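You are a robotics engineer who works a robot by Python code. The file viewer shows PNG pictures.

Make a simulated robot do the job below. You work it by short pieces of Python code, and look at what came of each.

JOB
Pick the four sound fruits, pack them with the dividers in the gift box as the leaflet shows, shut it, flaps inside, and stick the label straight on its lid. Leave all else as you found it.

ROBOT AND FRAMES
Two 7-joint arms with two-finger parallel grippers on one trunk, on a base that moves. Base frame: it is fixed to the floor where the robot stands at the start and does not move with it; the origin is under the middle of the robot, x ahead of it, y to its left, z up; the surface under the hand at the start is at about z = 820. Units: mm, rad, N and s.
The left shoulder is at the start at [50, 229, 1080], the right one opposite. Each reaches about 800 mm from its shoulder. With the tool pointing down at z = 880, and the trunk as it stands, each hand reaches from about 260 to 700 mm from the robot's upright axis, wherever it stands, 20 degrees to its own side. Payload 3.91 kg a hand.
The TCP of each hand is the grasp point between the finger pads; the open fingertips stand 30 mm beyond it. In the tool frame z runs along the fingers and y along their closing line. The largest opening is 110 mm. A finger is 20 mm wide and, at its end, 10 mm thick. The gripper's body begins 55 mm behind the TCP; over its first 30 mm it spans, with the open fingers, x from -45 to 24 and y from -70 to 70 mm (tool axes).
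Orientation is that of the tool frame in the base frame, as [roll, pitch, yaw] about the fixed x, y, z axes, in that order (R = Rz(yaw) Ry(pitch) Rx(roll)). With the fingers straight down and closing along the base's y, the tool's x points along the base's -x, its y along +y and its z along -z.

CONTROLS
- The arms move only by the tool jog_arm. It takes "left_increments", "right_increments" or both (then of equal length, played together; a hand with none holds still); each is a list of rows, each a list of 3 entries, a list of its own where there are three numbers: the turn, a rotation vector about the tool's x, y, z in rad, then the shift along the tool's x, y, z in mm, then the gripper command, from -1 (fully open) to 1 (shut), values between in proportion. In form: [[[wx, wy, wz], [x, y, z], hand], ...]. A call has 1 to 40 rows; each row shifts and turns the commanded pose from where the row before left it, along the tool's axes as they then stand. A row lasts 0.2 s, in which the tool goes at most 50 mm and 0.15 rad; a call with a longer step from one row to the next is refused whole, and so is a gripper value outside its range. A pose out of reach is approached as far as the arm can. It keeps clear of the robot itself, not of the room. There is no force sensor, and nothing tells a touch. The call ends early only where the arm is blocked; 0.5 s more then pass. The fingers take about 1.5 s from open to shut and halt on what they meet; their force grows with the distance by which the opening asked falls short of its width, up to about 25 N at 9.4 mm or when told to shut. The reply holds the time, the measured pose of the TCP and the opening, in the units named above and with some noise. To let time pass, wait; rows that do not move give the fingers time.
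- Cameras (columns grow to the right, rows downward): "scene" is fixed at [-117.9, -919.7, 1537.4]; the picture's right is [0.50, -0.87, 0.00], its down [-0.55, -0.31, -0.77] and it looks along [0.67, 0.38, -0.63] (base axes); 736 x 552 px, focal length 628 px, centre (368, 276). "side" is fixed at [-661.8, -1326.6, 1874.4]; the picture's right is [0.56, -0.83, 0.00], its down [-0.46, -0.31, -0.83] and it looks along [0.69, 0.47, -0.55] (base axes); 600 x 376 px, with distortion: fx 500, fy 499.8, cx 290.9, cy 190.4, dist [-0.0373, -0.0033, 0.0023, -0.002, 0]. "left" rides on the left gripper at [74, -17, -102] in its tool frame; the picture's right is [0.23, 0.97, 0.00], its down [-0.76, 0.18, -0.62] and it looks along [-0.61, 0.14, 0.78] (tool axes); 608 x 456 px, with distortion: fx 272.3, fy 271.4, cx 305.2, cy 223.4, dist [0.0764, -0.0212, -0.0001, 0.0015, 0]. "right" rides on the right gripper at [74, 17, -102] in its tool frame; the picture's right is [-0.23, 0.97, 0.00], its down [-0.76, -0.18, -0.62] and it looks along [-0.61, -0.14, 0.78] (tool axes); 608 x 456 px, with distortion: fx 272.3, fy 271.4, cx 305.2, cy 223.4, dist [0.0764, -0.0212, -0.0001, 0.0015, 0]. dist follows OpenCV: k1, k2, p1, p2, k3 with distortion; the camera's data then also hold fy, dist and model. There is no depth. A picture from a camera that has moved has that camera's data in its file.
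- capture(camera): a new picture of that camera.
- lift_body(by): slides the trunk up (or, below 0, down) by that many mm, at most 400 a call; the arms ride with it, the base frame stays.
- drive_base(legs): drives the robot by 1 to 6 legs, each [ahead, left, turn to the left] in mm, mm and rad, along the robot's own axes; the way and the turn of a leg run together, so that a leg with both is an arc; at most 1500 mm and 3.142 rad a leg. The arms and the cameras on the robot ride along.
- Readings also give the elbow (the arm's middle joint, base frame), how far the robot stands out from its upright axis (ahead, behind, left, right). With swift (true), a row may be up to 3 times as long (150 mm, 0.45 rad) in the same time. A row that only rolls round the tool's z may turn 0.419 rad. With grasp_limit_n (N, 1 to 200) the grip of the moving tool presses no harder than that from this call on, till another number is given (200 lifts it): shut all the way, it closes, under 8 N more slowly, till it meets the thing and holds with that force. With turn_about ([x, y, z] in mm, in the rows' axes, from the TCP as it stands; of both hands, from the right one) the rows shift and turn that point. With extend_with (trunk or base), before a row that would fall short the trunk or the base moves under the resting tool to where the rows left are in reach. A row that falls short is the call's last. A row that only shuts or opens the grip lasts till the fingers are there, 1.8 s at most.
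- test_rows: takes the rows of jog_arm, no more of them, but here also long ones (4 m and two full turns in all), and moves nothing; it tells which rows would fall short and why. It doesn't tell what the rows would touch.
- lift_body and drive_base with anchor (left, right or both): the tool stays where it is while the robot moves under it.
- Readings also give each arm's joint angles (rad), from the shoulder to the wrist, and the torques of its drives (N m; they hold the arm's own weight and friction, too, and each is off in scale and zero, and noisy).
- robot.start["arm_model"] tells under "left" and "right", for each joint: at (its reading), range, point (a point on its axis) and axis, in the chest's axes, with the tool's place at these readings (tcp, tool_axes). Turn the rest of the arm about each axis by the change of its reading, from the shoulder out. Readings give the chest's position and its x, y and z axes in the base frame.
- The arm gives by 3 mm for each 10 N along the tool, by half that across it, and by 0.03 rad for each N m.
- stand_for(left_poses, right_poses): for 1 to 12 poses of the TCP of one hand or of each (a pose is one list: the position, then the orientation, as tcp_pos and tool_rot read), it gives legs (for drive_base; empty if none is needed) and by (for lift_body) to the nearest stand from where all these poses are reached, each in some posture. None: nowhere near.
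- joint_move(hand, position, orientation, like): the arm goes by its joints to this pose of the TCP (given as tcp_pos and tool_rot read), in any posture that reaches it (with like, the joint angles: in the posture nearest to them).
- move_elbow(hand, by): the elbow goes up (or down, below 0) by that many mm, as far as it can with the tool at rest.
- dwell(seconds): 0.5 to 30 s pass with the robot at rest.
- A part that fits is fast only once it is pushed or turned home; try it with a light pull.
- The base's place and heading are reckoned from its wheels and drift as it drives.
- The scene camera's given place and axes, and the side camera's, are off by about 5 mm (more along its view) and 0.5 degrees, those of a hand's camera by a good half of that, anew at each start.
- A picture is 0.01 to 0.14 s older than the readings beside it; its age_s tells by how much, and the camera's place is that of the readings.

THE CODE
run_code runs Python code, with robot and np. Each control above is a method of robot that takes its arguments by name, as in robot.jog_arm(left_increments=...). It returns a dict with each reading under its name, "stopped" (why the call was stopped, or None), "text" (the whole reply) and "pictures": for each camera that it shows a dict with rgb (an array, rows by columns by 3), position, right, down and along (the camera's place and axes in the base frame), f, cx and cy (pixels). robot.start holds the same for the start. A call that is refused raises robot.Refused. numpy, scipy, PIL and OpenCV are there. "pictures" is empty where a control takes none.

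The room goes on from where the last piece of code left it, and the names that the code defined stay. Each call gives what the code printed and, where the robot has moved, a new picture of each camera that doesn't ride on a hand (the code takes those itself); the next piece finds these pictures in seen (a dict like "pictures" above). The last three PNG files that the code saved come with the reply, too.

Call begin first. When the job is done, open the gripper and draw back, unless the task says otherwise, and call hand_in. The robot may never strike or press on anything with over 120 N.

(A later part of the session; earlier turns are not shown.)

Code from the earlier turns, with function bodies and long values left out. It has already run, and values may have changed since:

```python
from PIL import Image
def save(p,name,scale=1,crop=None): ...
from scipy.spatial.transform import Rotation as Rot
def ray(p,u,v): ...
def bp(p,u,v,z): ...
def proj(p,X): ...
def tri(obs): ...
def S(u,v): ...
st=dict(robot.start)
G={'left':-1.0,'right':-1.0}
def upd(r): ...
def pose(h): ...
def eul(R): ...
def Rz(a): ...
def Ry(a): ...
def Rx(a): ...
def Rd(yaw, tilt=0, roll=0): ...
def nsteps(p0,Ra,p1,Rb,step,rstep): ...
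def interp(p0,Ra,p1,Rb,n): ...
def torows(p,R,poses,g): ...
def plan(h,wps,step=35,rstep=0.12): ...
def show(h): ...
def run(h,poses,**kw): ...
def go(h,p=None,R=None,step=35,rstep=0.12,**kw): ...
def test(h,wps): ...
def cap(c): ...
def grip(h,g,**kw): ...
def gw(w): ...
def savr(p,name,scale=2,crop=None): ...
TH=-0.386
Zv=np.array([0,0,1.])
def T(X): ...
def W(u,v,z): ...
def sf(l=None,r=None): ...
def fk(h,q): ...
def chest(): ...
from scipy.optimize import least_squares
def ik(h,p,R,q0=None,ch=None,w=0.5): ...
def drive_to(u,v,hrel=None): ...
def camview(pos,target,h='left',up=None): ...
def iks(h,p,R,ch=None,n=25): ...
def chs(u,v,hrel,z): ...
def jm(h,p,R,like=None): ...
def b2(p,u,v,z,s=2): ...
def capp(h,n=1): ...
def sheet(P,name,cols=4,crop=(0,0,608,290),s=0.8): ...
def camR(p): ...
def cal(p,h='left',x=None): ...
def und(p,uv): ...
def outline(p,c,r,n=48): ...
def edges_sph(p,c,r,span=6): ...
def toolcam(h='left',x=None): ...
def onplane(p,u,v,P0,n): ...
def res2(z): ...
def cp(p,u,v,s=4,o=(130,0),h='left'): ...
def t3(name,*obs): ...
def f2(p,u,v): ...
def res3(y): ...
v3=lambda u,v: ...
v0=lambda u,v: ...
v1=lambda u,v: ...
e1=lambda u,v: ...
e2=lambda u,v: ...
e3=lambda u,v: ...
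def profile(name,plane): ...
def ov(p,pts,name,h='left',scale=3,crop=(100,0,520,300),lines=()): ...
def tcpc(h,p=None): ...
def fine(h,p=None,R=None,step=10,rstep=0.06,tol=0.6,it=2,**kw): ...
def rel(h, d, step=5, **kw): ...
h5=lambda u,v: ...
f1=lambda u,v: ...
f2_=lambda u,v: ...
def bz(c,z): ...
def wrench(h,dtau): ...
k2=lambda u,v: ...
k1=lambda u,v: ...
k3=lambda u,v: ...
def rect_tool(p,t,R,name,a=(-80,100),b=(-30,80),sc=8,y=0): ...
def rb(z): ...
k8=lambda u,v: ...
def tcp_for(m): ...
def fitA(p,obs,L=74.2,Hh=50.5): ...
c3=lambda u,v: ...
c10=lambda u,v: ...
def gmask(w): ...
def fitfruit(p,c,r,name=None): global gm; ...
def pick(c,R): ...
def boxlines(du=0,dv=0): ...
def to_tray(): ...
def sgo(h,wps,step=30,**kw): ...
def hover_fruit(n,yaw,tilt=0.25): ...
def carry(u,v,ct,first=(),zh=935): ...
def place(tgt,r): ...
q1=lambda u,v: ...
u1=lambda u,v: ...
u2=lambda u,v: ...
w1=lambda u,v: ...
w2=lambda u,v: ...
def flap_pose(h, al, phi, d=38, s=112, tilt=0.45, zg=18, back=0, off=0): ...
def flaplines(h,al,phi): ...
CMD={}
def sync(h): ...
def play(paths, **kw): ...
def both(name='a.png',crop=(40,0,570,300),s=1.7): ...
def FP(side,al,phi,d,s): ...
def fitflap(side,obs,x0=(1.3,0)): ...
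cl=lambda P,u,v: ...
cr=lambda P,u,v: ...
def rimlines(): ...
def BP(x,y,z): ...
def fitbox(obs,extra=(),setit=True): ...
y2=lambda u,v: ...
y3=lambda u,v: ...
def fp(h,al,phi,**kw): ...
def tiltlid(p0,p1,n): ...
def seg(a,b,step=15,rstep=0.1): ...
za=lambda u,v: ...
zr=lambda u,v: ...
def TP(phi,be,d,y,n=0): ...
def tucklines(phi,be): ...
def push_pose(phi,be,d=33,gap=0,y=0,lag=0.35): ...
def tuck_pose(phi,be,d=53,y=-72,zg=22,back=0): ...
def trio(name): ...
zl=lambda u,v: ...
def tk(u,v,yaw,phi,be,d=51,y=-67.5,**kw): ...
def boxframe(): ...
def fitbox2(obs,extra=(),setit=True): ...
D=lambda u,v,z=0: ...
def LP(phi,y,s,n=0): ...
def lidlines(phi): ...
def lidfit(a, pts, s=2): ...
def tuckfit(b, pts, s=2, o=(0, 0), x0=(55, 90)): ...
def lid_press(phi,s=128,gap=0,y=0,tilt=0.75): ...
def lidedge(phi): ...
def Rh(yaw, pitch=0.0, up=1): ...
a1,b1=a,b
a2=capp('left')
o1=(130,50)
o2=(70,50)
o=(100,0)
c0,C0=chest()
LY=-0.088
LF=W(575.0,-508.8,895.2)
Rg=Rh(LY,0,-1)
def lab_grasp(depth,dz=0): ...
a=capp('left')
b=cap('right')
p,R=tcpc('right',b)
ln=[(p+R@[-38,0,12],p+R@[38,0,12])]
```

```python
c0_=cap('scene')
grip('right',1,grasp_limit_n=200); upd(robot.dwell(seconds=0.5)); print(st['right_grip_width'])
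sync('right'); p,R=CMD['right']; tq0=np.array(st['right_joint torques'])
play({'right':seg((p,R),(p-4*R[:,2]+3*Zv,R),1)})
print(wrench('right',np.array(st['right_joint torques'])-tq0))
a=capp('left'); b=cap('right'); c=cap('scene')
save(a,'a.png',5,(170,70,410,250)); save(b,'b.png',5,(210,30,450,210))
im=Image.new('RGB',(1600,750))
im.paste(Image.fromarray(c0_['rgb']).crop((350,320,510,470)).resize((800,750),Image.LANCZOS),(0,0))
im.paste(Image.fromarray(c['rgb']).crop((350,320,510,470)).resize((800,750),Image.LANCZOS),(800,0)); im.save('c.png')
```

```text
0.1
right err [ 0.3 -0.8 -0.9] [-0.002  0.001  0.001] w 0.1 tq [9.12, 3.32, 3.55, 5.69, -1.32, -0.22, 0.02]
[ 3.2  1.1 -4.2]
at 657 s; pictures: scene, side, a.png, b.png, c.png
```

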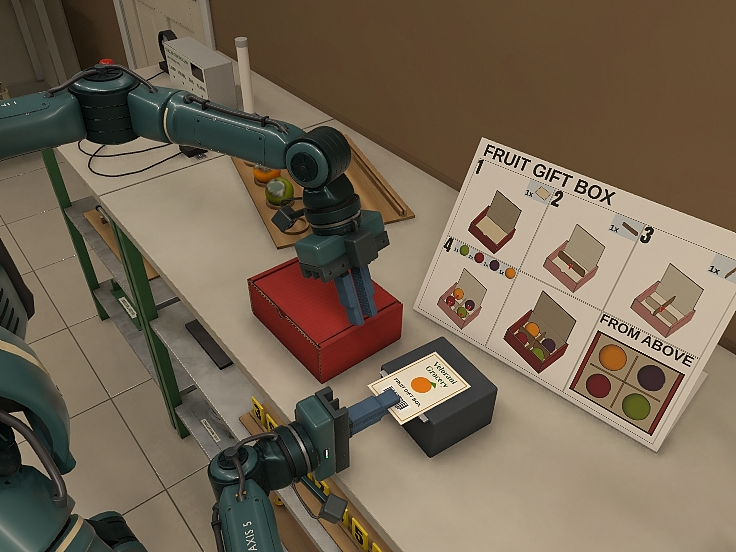

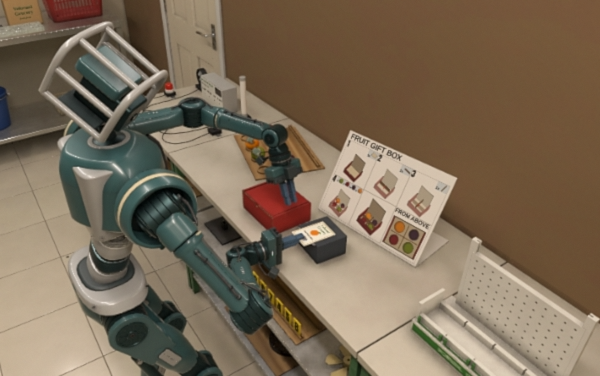

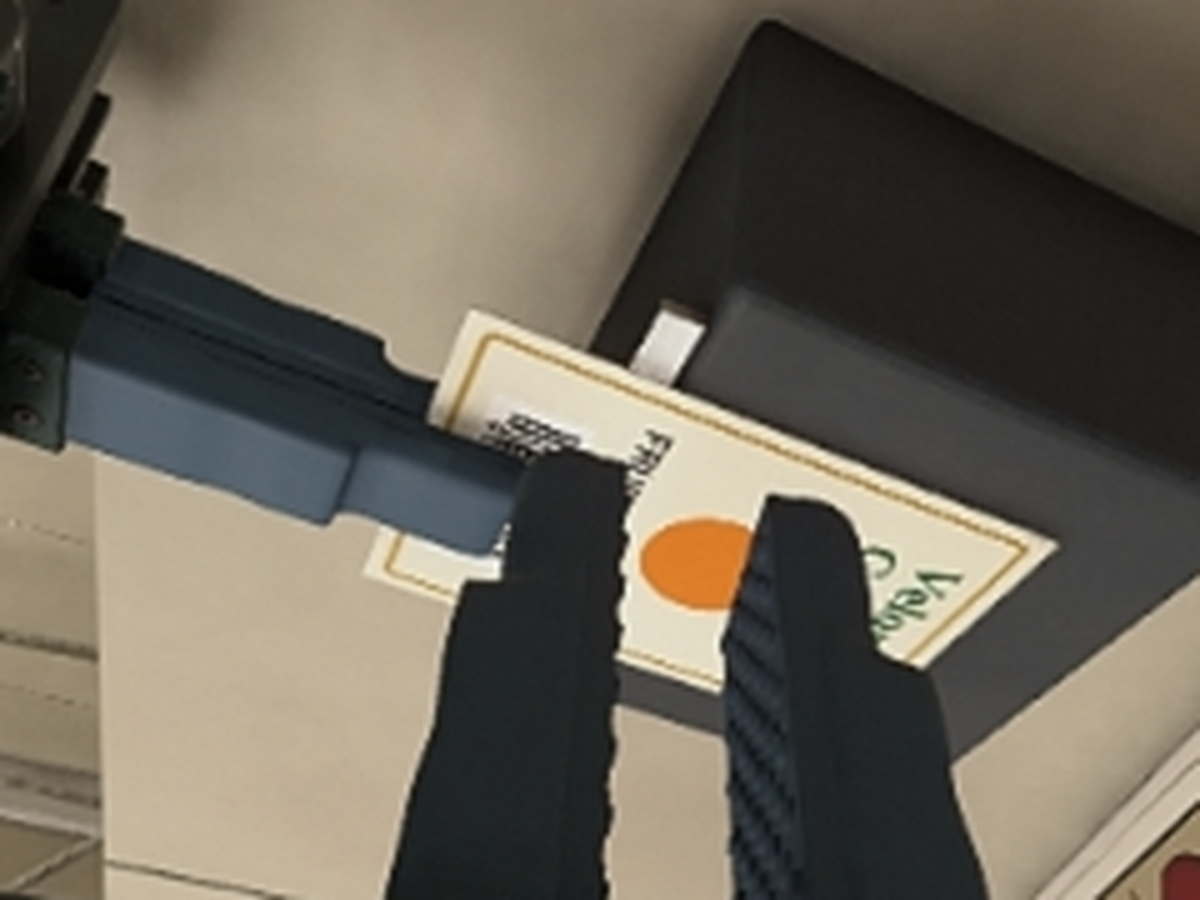

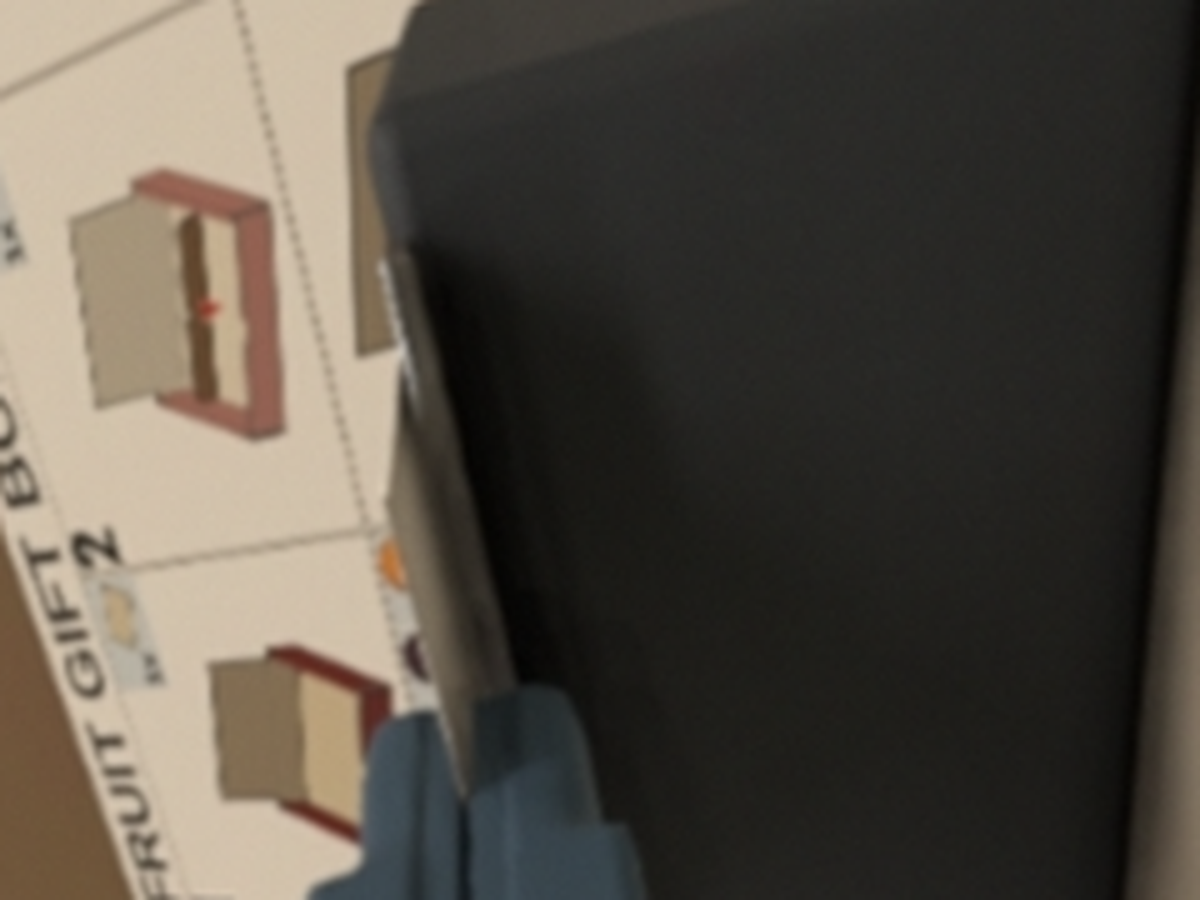

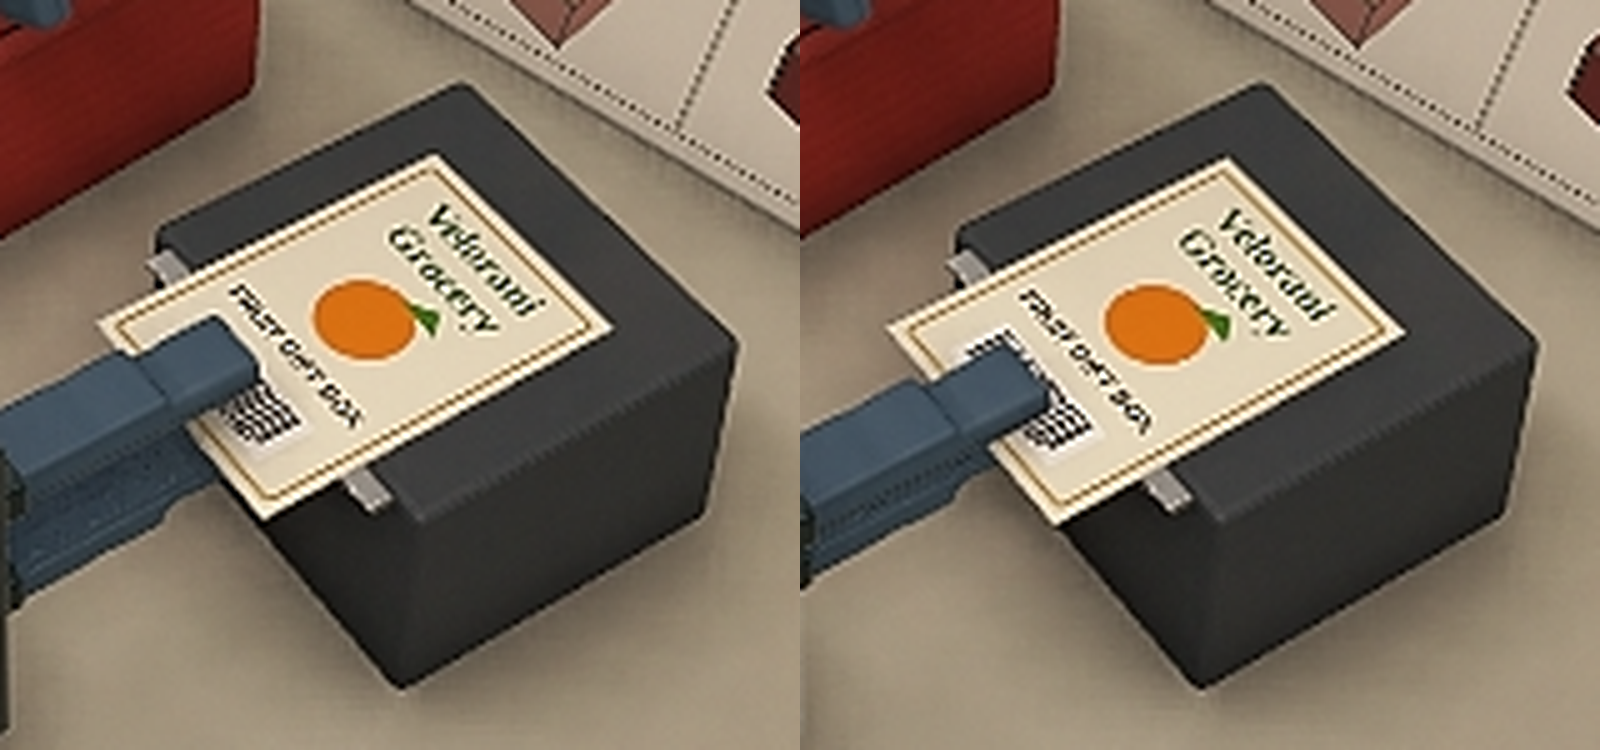

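```python
p,R=CMD['right']
play({'right':seg((p,R),(p-35*R[:,2]+25*Zv,R),4)})
a=capp('left'); b=cap('right'); c=cap('scene')
save(a,'a.png',4,(130,50,430,270)); save(b,'b.png',4,(150,0,450,220)); save(c,'c.png',5,(320,320,510,470))
```

```text
right err [-0.2 -1.  -1.1] [-0.003  0.     0.001] w 0.1 tq [8.35, 3.56, 3.01, 5.76, -1.32, -0.15, -0.03]
at 660 s; pictures: scene, side, a.png, b.png, c.png
```

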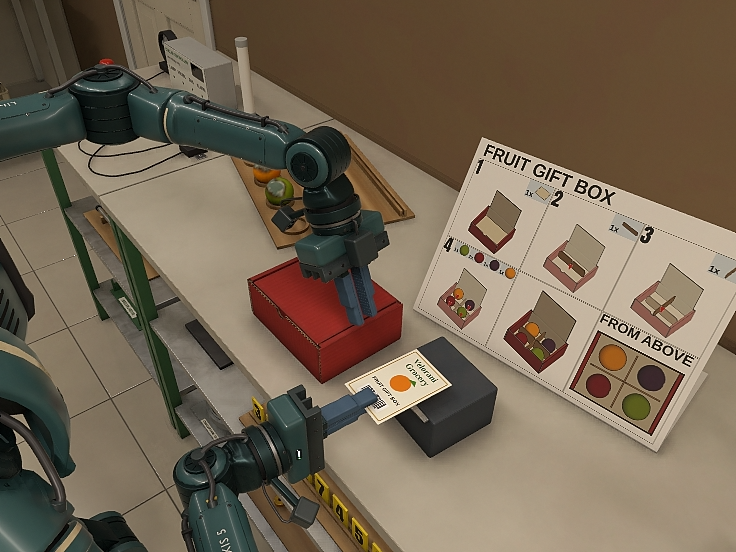

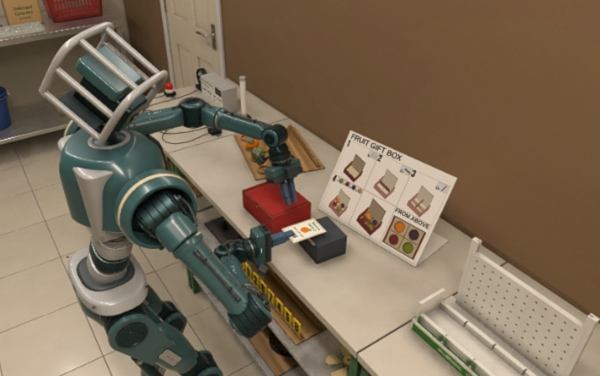

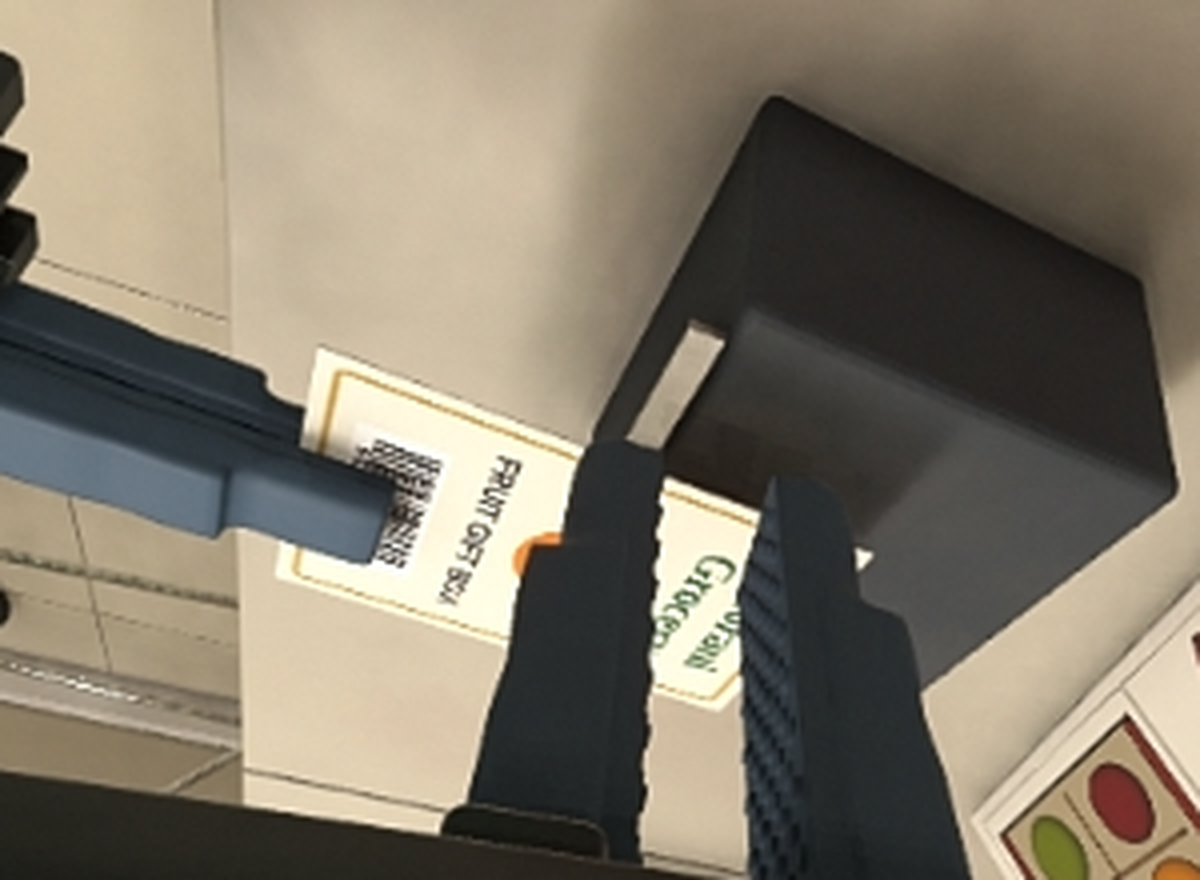

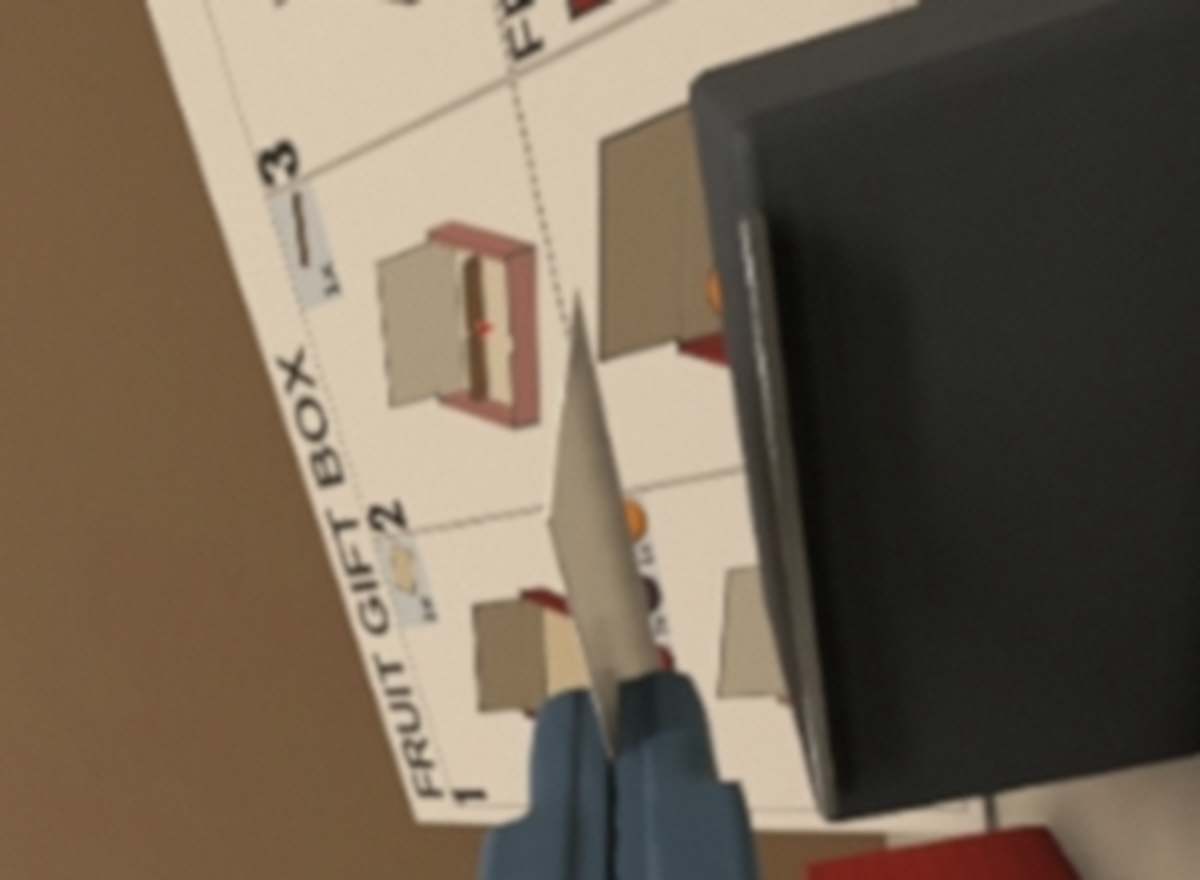

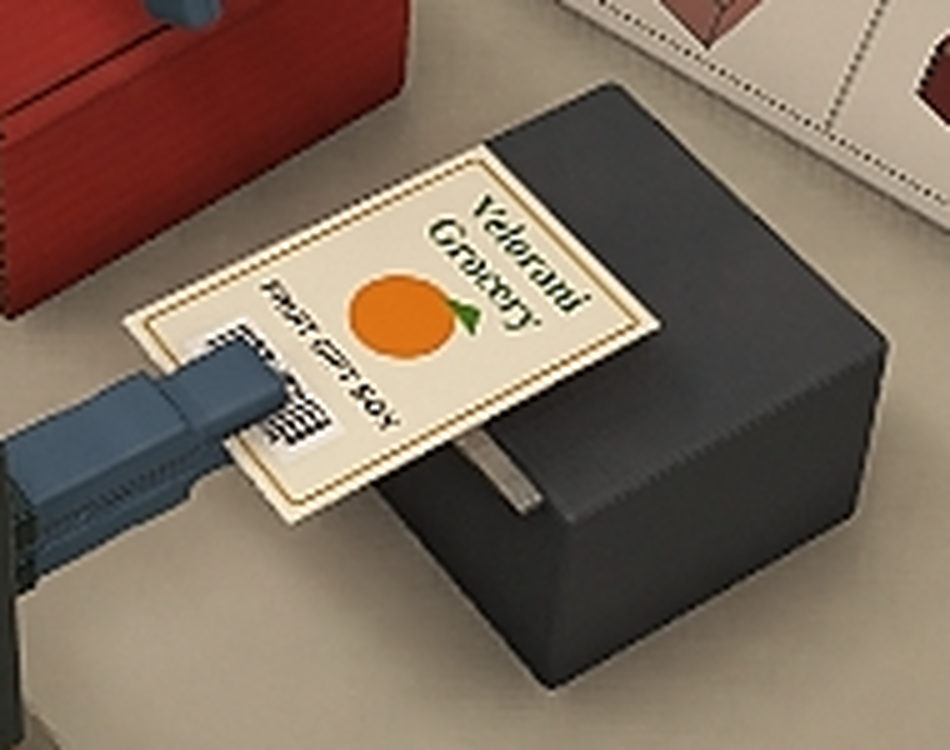

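```python
G['left']=gw(60)
sgo('left',[(W(620,-340,1030),Rd(TH-1.45,0.1)),(W(640,-290,1030),Rd(TH-1.35,-0.1))])
a1=capp('left'); show('left')
ov(a1,[],'a.png','left',3,(100,0,520,300),lines=rimlines())
```

```text
left pos [ 482.5 -509.3 1029.6] z [ 0.022  0.092 -0.996] y [ 0.986 -0.165  0.007] w 59.8 q [ 1.68  0.13 -1.7   1.09  1.68 -1.6  -0.42] chest 1199.1
at 663 s; pictures: scene, side, a.png
```

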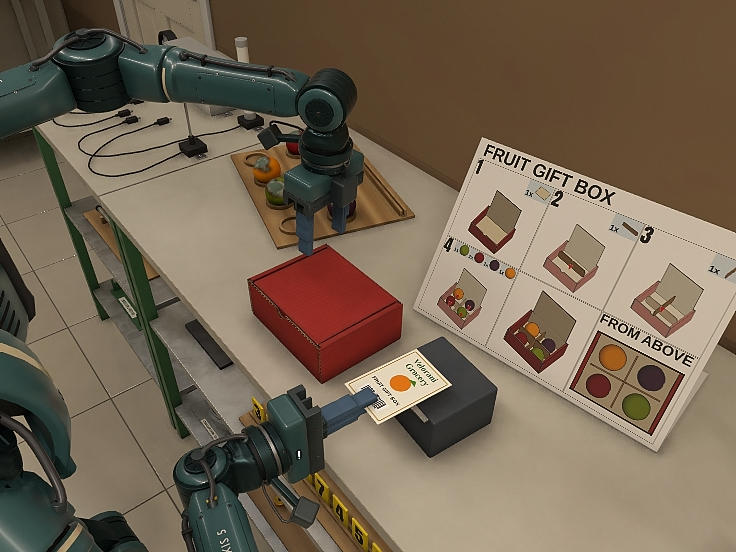

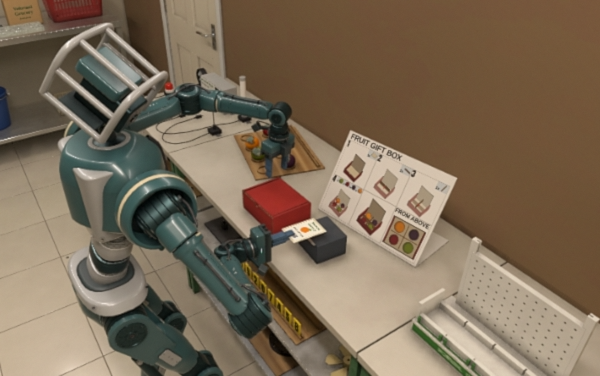

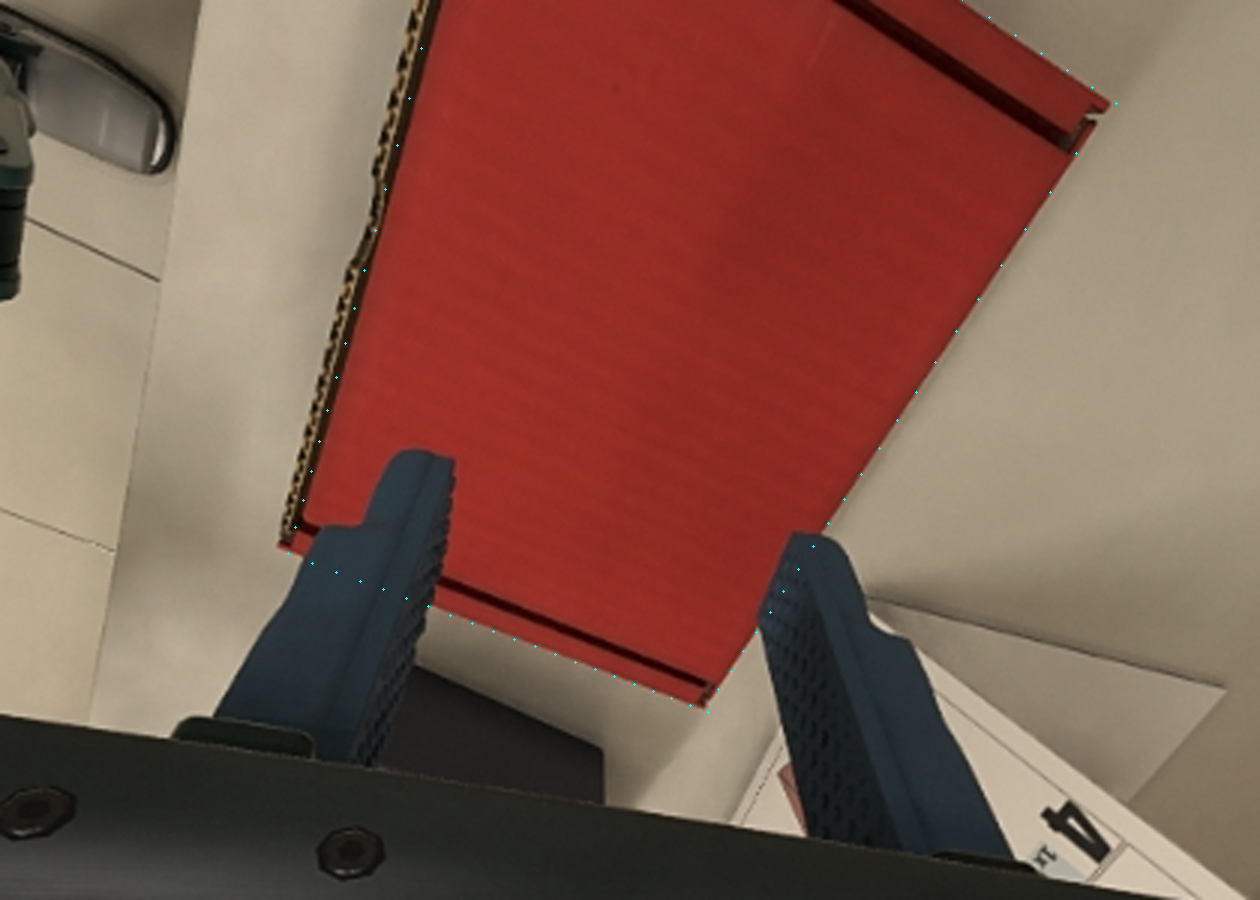

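```python
o=(100,0)
for nm,uv in [('BL',(1110,104)),('BR',(703,708)),('FR',(278,546))]: print(nm,bz(cp(a1,*uv,3,o),896))
sgo('left',[(W(645,-215,1020),Rd(TH-1.35,-0.05))])
LC=np.array([641.5,-276.0]); BY=0.005; ZL=896.5
AL=0.14
def lab_pose(h,al=AL,du=0,dv=0,dy=0):
    # far edge of the label h above the lid, label centred on LC when it lies flat
    R=Rh(BY+dy,al,-1); far=W(LC[0]+du,LC[1]+dv,ZL+h)+Rz(TH+BY+dy)@[57.25,0,0]
    return far-R[:,2]*(114.5+12),R
p,R=CMD['right']
w1=(p+22*Zv,R); w2=lab_pose(35); 
print(T(w2[0]),test('right',[w1,w2,lab_pose(0)]))
play({'right':seg((p,R),w1,10)+seg(w1,w2,15)+seg(w2,lab_pose(20),5)})
a=capp('left'); b=cap('right'); show('right')
save(a,'a.png',3,(100,0,520,300)); save(b,'b.png',3,(100,0,520,300))
```

```text
BL [ 718.9 -177.8  896. ]
BR [ 718.8 -375.8  896. ]
FR [ 564.5 -376.1  896. ]
[ 573.5 -276.3  949.2] every row is in reach
right err [ 0.5 -0.3  0.1] [-0.003  0.001 -0.   ] w 0.1 tq [12.19, -4.21, 3.03, 5.84, -1.36, 0.11, 0.01]
right pos [ 426.  -473.6  933.1] z [ 0.919 -0.369 -0.142] y [-0.131  0.055 -0.99 ] w 0.1 q [ 0.6   0.1  -1.36  1.66 -0.81 -1.43 -0.12] chest 1199.6
at 669 s; pictures: scene, side, a.png, b.png
```

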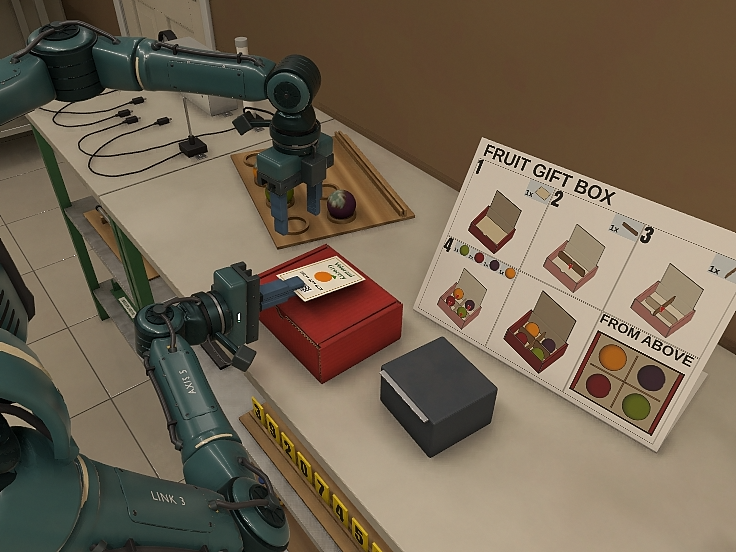

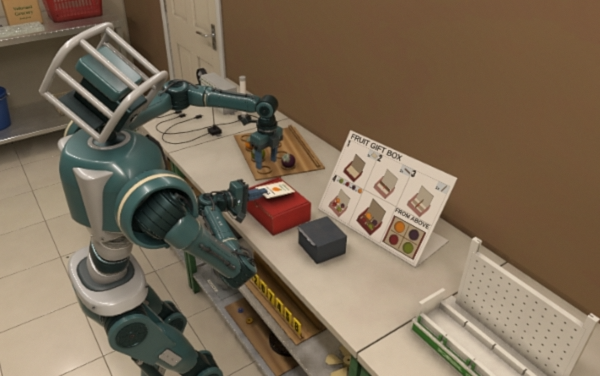

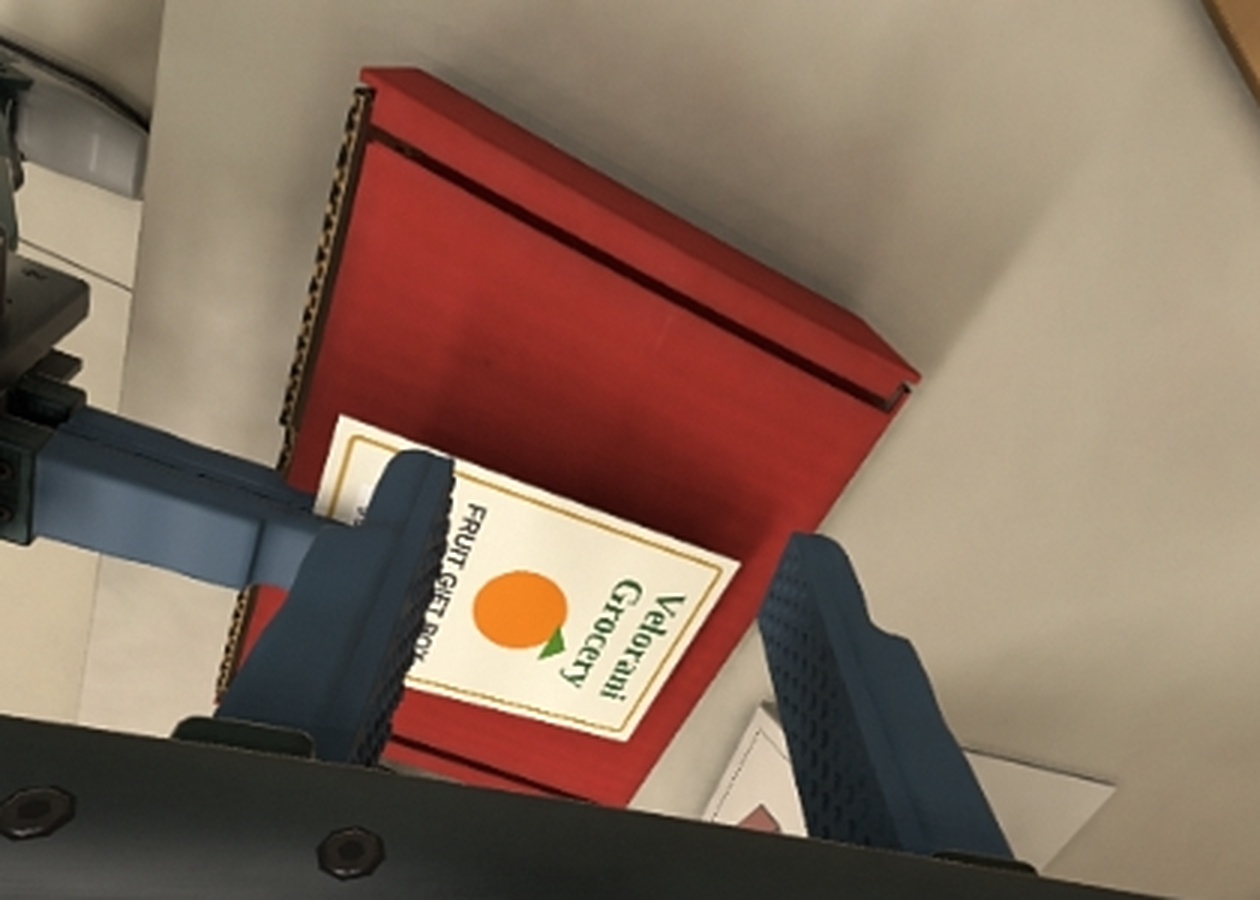

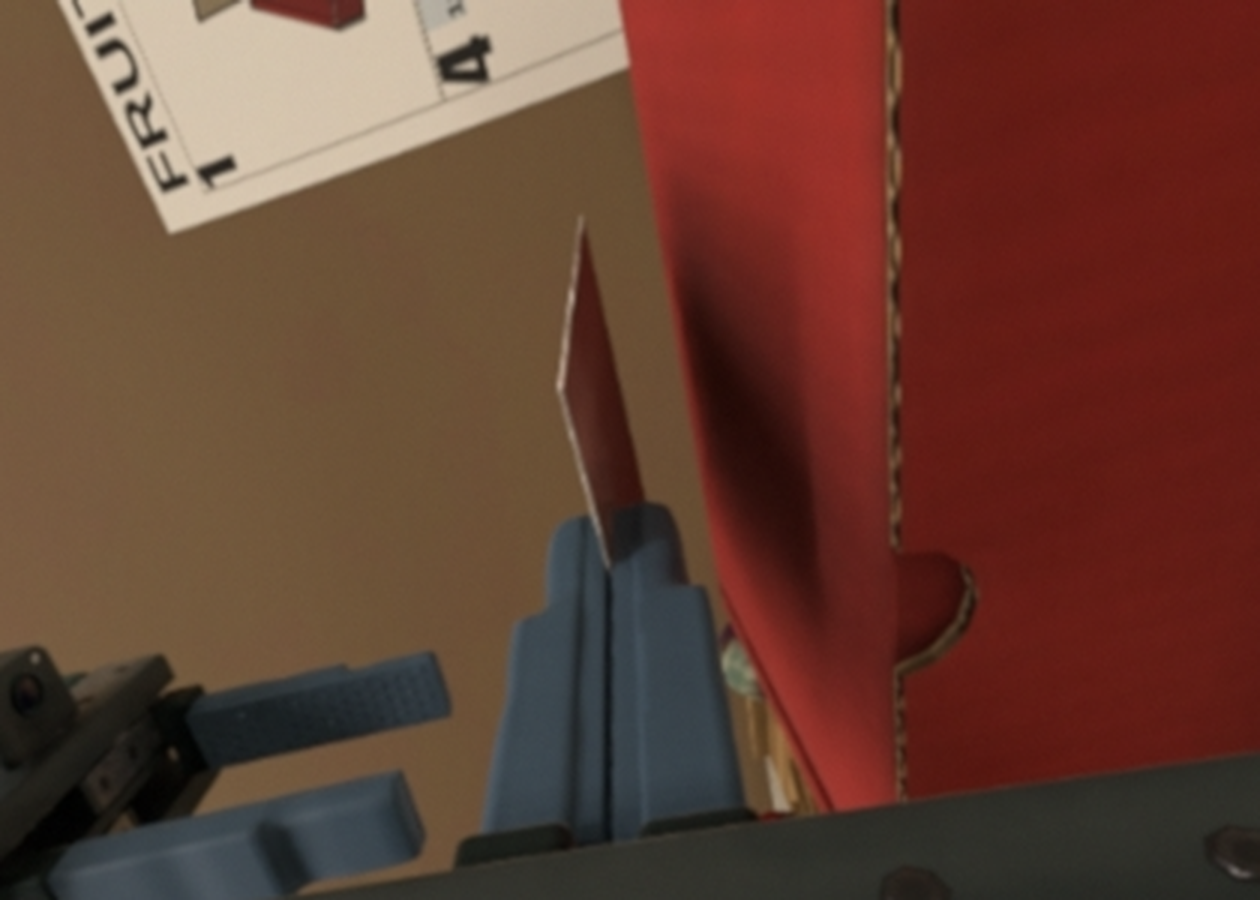

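```python
o=(100,0)
print('box FL',bz(cp(a,361,70,3,o),896),'BL',bz(cp(a,921,378,3,o),896))
t3('box BL',cp(a,921,378,3,o),cp(a1,1110,104,3,o))
LW,LLn=75.5,114.5
def labcorner(z,k):
    sx,sy={'FL':(-1,1),'FR':(-1,-1),'BL':(1,1),'BR':(1,-1)}[k]
    R=Rz(TH+z[3])@Ry(z[4])@Rot.from_rotvec([z[5],0,0]).as_matrix()
    return W(*z[:3])+R@[sx*LLn/2,sy*LW/2,0]
def labfit(obs,z0):
    f=lambda z: np.concatenate([proj(c_[0],labcorner(z,k))-[c_[1],c_[2]] for c_,k in obs])
    s=least_squares(f,z0); print('label',s.x[:3].round(1),'yaw,pitch,roll',s.x[3:].round(4),np.round(s.fun,1)); return s.x
z=labfit([(cp(a,340,415,3,o),'FL'),(cp(a,741,564,3,o),'BL'),(cp(a,626,741,3,o),'BR'),(cp(b,559,388,3,o,'right'),'FR'),(cp(b,581,215,3,o,'right'),'BR')],[641,-276,925,0,0.14,0])
for k in ('FL','FR','BL','BR'): print(k,T(labcorner(z,k)))
p,R=tcpc('right',b)
for k in ('FL','FR','BL','BR'): print(k,'tool',(R.T@(labcorner(z,k)-p)).round(1))
# lid edge from the side: height of the lid
print('lid corners',t3('lid BL',cp(a,889,412,3,o),cp(a1,1068,150,3,o)))
```

```text
box FL [ 563.9 -179.   896. ] BL [ 719.6 -178.3  896. ]
box BL T [ 718.5 -178.1  897.5] [0.3, 0.3]
label [ 639.6 -276.3  926. ] yaw,pitch,roll [-0.004  0.136  0.05 ] [-0.8 -1.5  1.4  0.6  0.2 -1.5 -0.4 -0.4 -0.4 -1. ]
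FL [ 583.3 -238.4  935.6]
FR [ 582.5 -313.8  931.9]
BL [ 696.8 -238.8  920.1]
BR [ 696.  -314.3  916.4]
FL tool [-38.2  -2.5   9.2]
FR tool [37.2  1.3  8.6]
BL tool [-37.3  -3.4 123.7]
BR tool [ 38.1   0.5 123.1]
lid BL T [ 716.  -189.1  898.1] [0.5, 0.5]
lid corners [ 592.135 -444.802  898.111]
at 669 s; pictures: none, as the robot has not moved
```

```python
obsL=[(cp(a,340,415,3,o),'FL'),(cp(a,741,564,3,o),'BL'),(cp(a,626,741,3,o),'BR')]
f=lambda z: np.concatenate([proj(c_[0],labcorner(np.r_[z,0.142,0.0],k))-[c_[1],c_[2]] for c_,k in obsL])
s=least_squares(f,[641,-276,925,0]); print(s.x.round(4),s.fun.round(1))
zz=np.r_[s.x,0.142,0]
for k in ('FL','FR','BL','BR'): print(k,T(labcorner(zz,k)),(R.T@(labcorner(zz,k)-p)).round(1))
print(T(p))
# right picture: where the lid plane and label should be
cs=[p+R@[sx*37.75,0,zt] for sx,zt in ((1,12),(1,126.5),(-1,126.5),(-1,12))]
ov(b,cs+[W(718.5,-276,897.5),W(564,-276,897.5),W(564,-330,897.5),W(718.5,-330,897.5)],'b.png','right',4,(200,0,500,260))
```

```text
[ 640.198 -278.334  924.39    -0.001] [-0.  -0.1 -0.1  0.2  0.2 -0.1]
FL [ 583.6 -240.5  932.5] [-36.1   0.5   9.9]
FR [ 583.5 -316.   932.5] [39.4  0.6  9.5]
BL [ 696.9 -240.6  916.3] [-35.5   0.4 124.4]
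BR [ 696.8 -316.1  916.3] [ 40.    0.4 124. ]
[ 574.  -276.6  934.4]
at 669 s; pictures: b.png
```

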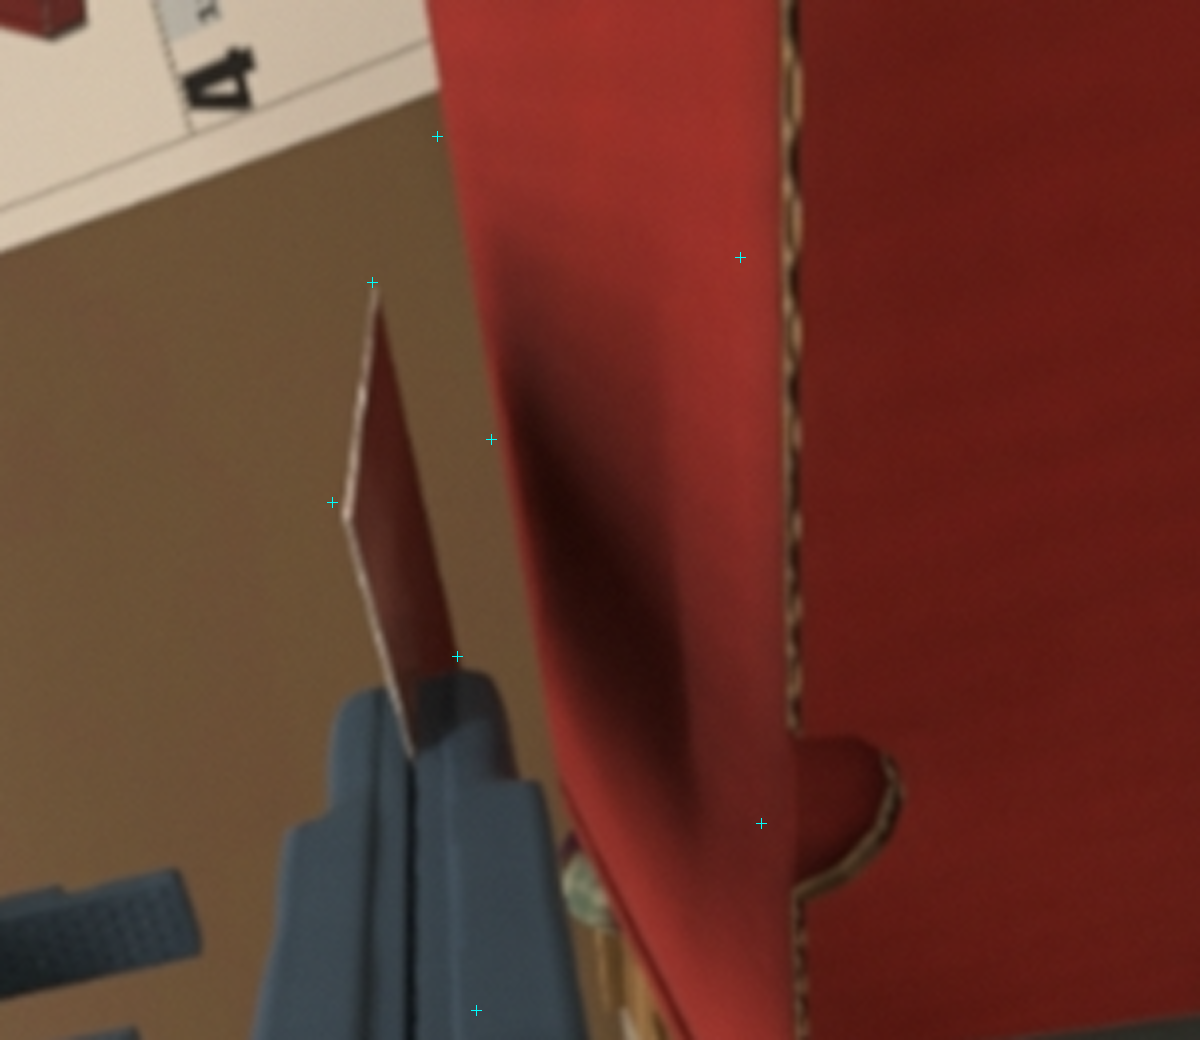

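```python
adj=dict(du=2.5,dv=1.5,dy=0.003)
play({'right':seg(CMD['right'],lab_pose(3,**adj),4)})
FARU=640.2+2.5+56.7; LV=-276.8
def lpress(u,h,v=LV,tilt=0.25):
    R=Rd(TH+0.002,tilt); return W(u,v,ZL+h)-R@[9,0,28.5],R
G['left']=gw(30)
sgo('left',[(W(680,-240,1010),Rd(TH-0.6,0.1)),lpress(FARU-8,60),lpress(FARU-8,25)],step=20)
a=capp('left'); b=cap('right')
pl,Rl=tcpc('left',a); print(T(pl+Rl@[9,0,28.5]))
ov(a,[W(FARU,LV+37.75,ZL+3),W(FARU,LV-37.75,ZL+3)],'a.png','left',3,(100,0,520,300),lines=[(W(718.5,-178.1,897),W(718.3,-375,897))]); save(b,'b.png',4,(200,0,500,260))
```

```text
right err [-1.  -1.1 -1.4] [-0.002  0.003  0.002] w 0.1 tq [11.92, -4.37, 2.93, 5.91, -1.33, 0.04, 0.01]
[ 691.  -272.8  919.1]
at 675 s; pictures: scene, side, a.png, b.png
```

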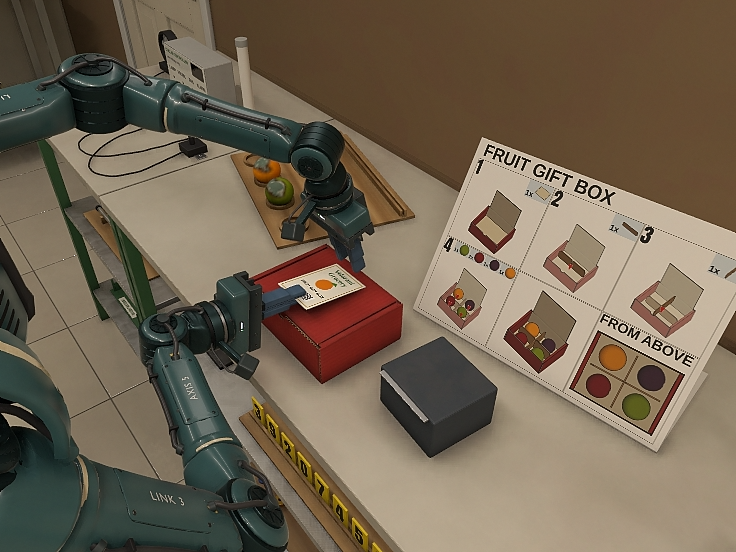

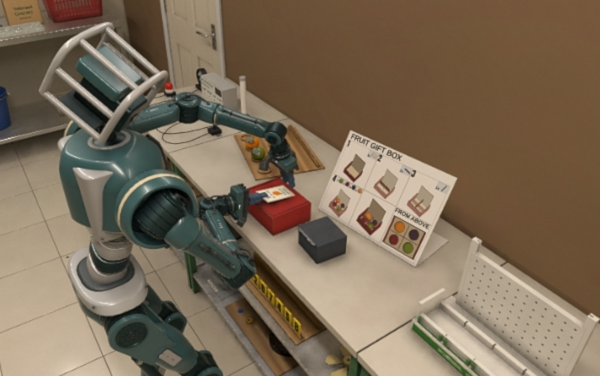

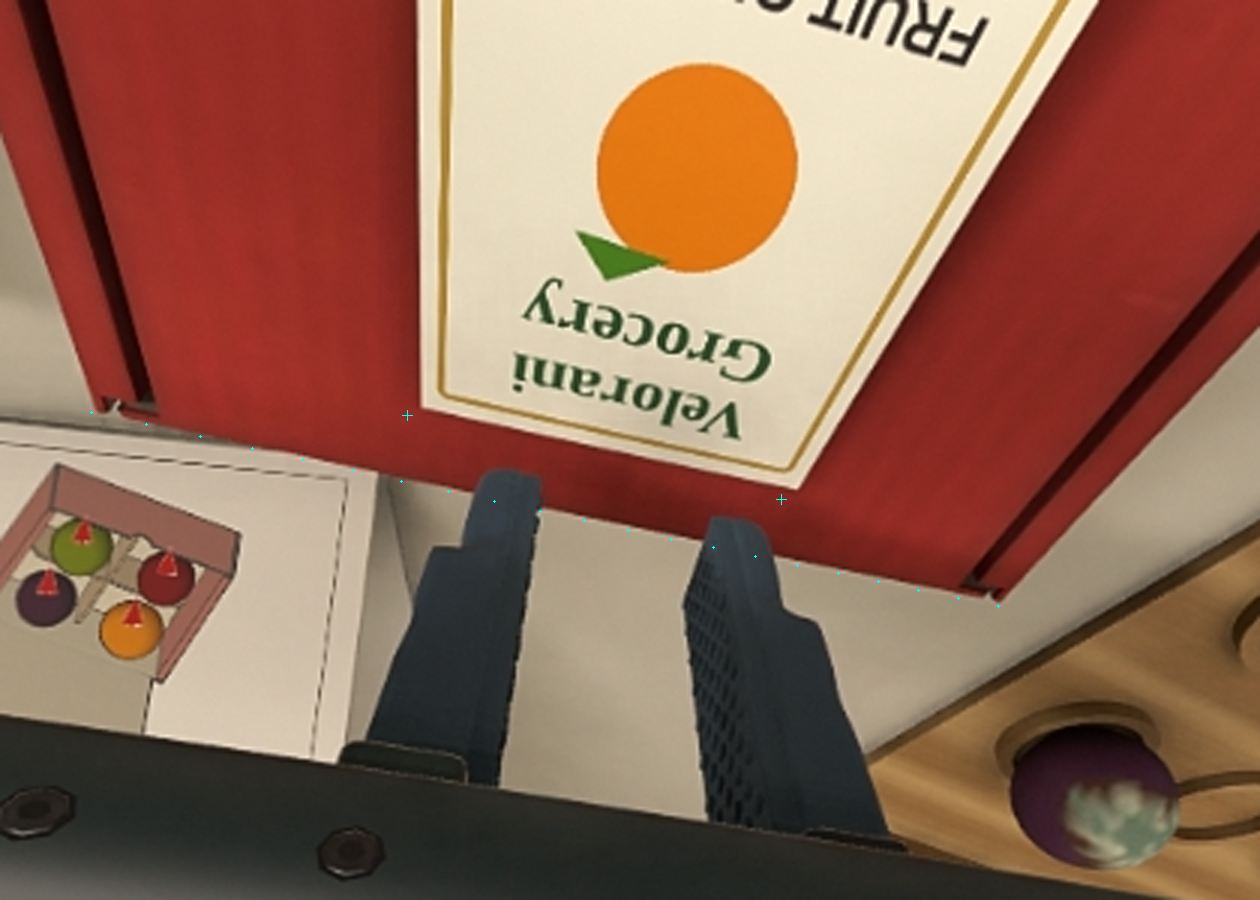

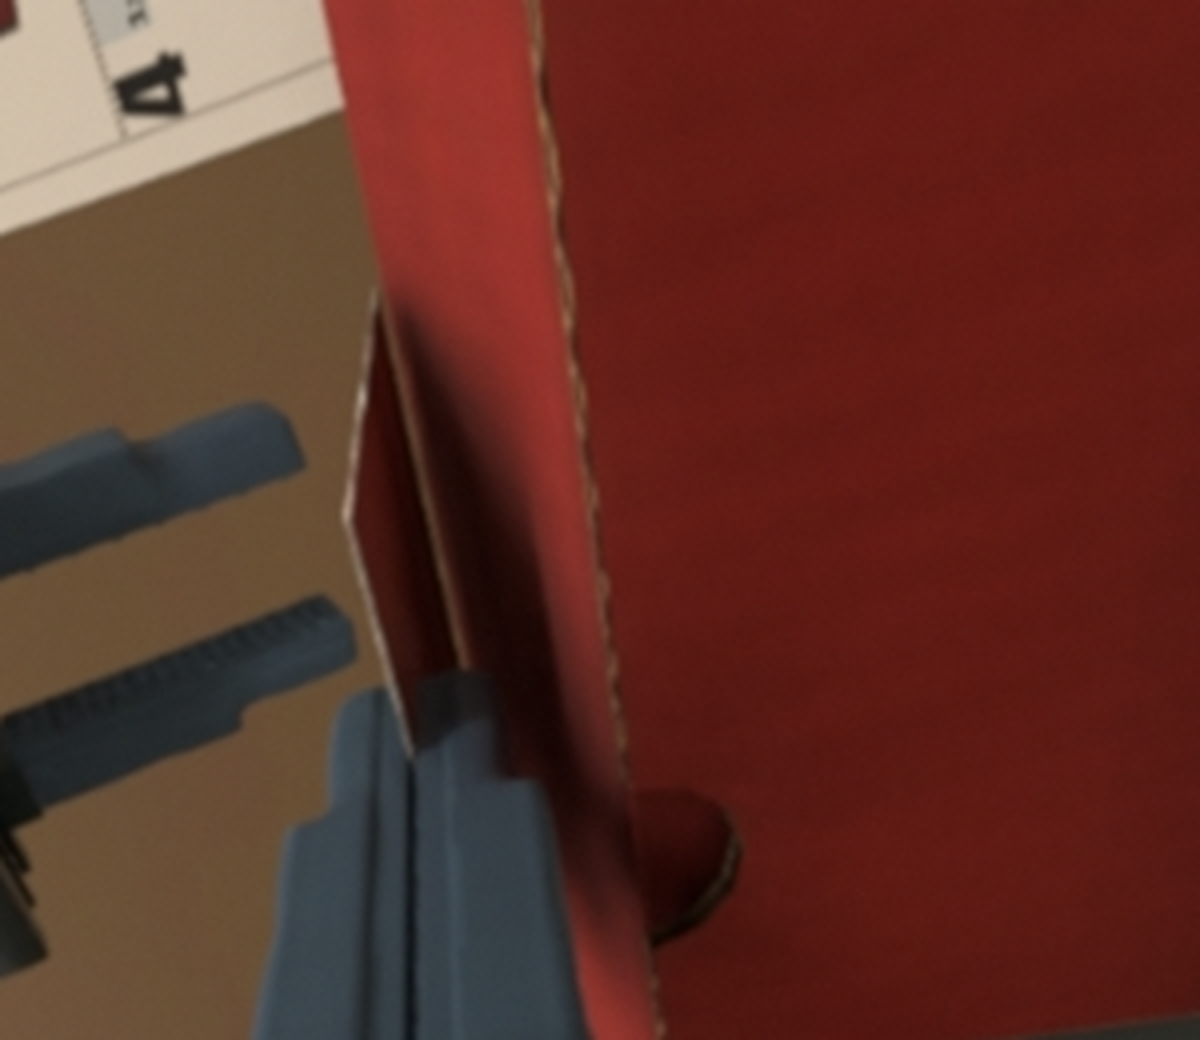

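```python
o=(100,0)
bl=bz(cp(a,1002,600,3,o),896.5); br=bz(cp(a,97,411,3,o),896.5)
ll=bz(cp(a,797,489,3,o),899.5); lr=bz(cp(a,422,408,3,o),899.5)
print(bl,br,'yaw',np.arctan2(br[0]-bl[0],bl[1]-br[1]),'mid',(bl+br)/2)
print(ll,lr,'yaw',np.arctan2(lr[0]-ll[0],ll[1]-lr[1]),'mid',(ll+lr)/2)
Pf=W(*((ll+lr)/2)); n_=Rh(0,0.142,-1)[:,1]
e1=T(onplane(*cp(a,417,0,3,o),Pf,n_)); e2=T(onplane(*cp(a,1098,0,3,o),Pf,n_))
print('side yaw',np.arctan2(lr[1]-e1[1],lr[0]-e1[0]),np.arctan2(ll[1]-e2[1],ll[0]-e2[0]))
s1=bz(cp(a,0,135,3,o),896.5); s2=bz(cp(a,1260,312,3,o),896.5)
print('box side yaw',np.arctan2(br[1]-s1[1],br[0]-s1[0]),np.arctan2(bl[1]-s2[1],bl[0]-s2[0]))
```

```text
[ 717.  -177.9  896.5] [ 718.2 -374.1  896.5] yaw 0.006116131687747208 mid [ 717.6 -276.   896.5]
[ 696.2 -236.9  899.5] [ 697.1 -311.8  899.5] yaw 0.01201544310175211 mid [ 696.65 -274.35  899.5 ]
side yaw 0.011040560849200175 0.008663149606536046
box side yaw 0.004106753093168919 0.031239833430268125
at 675 s; pictures: none, as the robot has not moved
```

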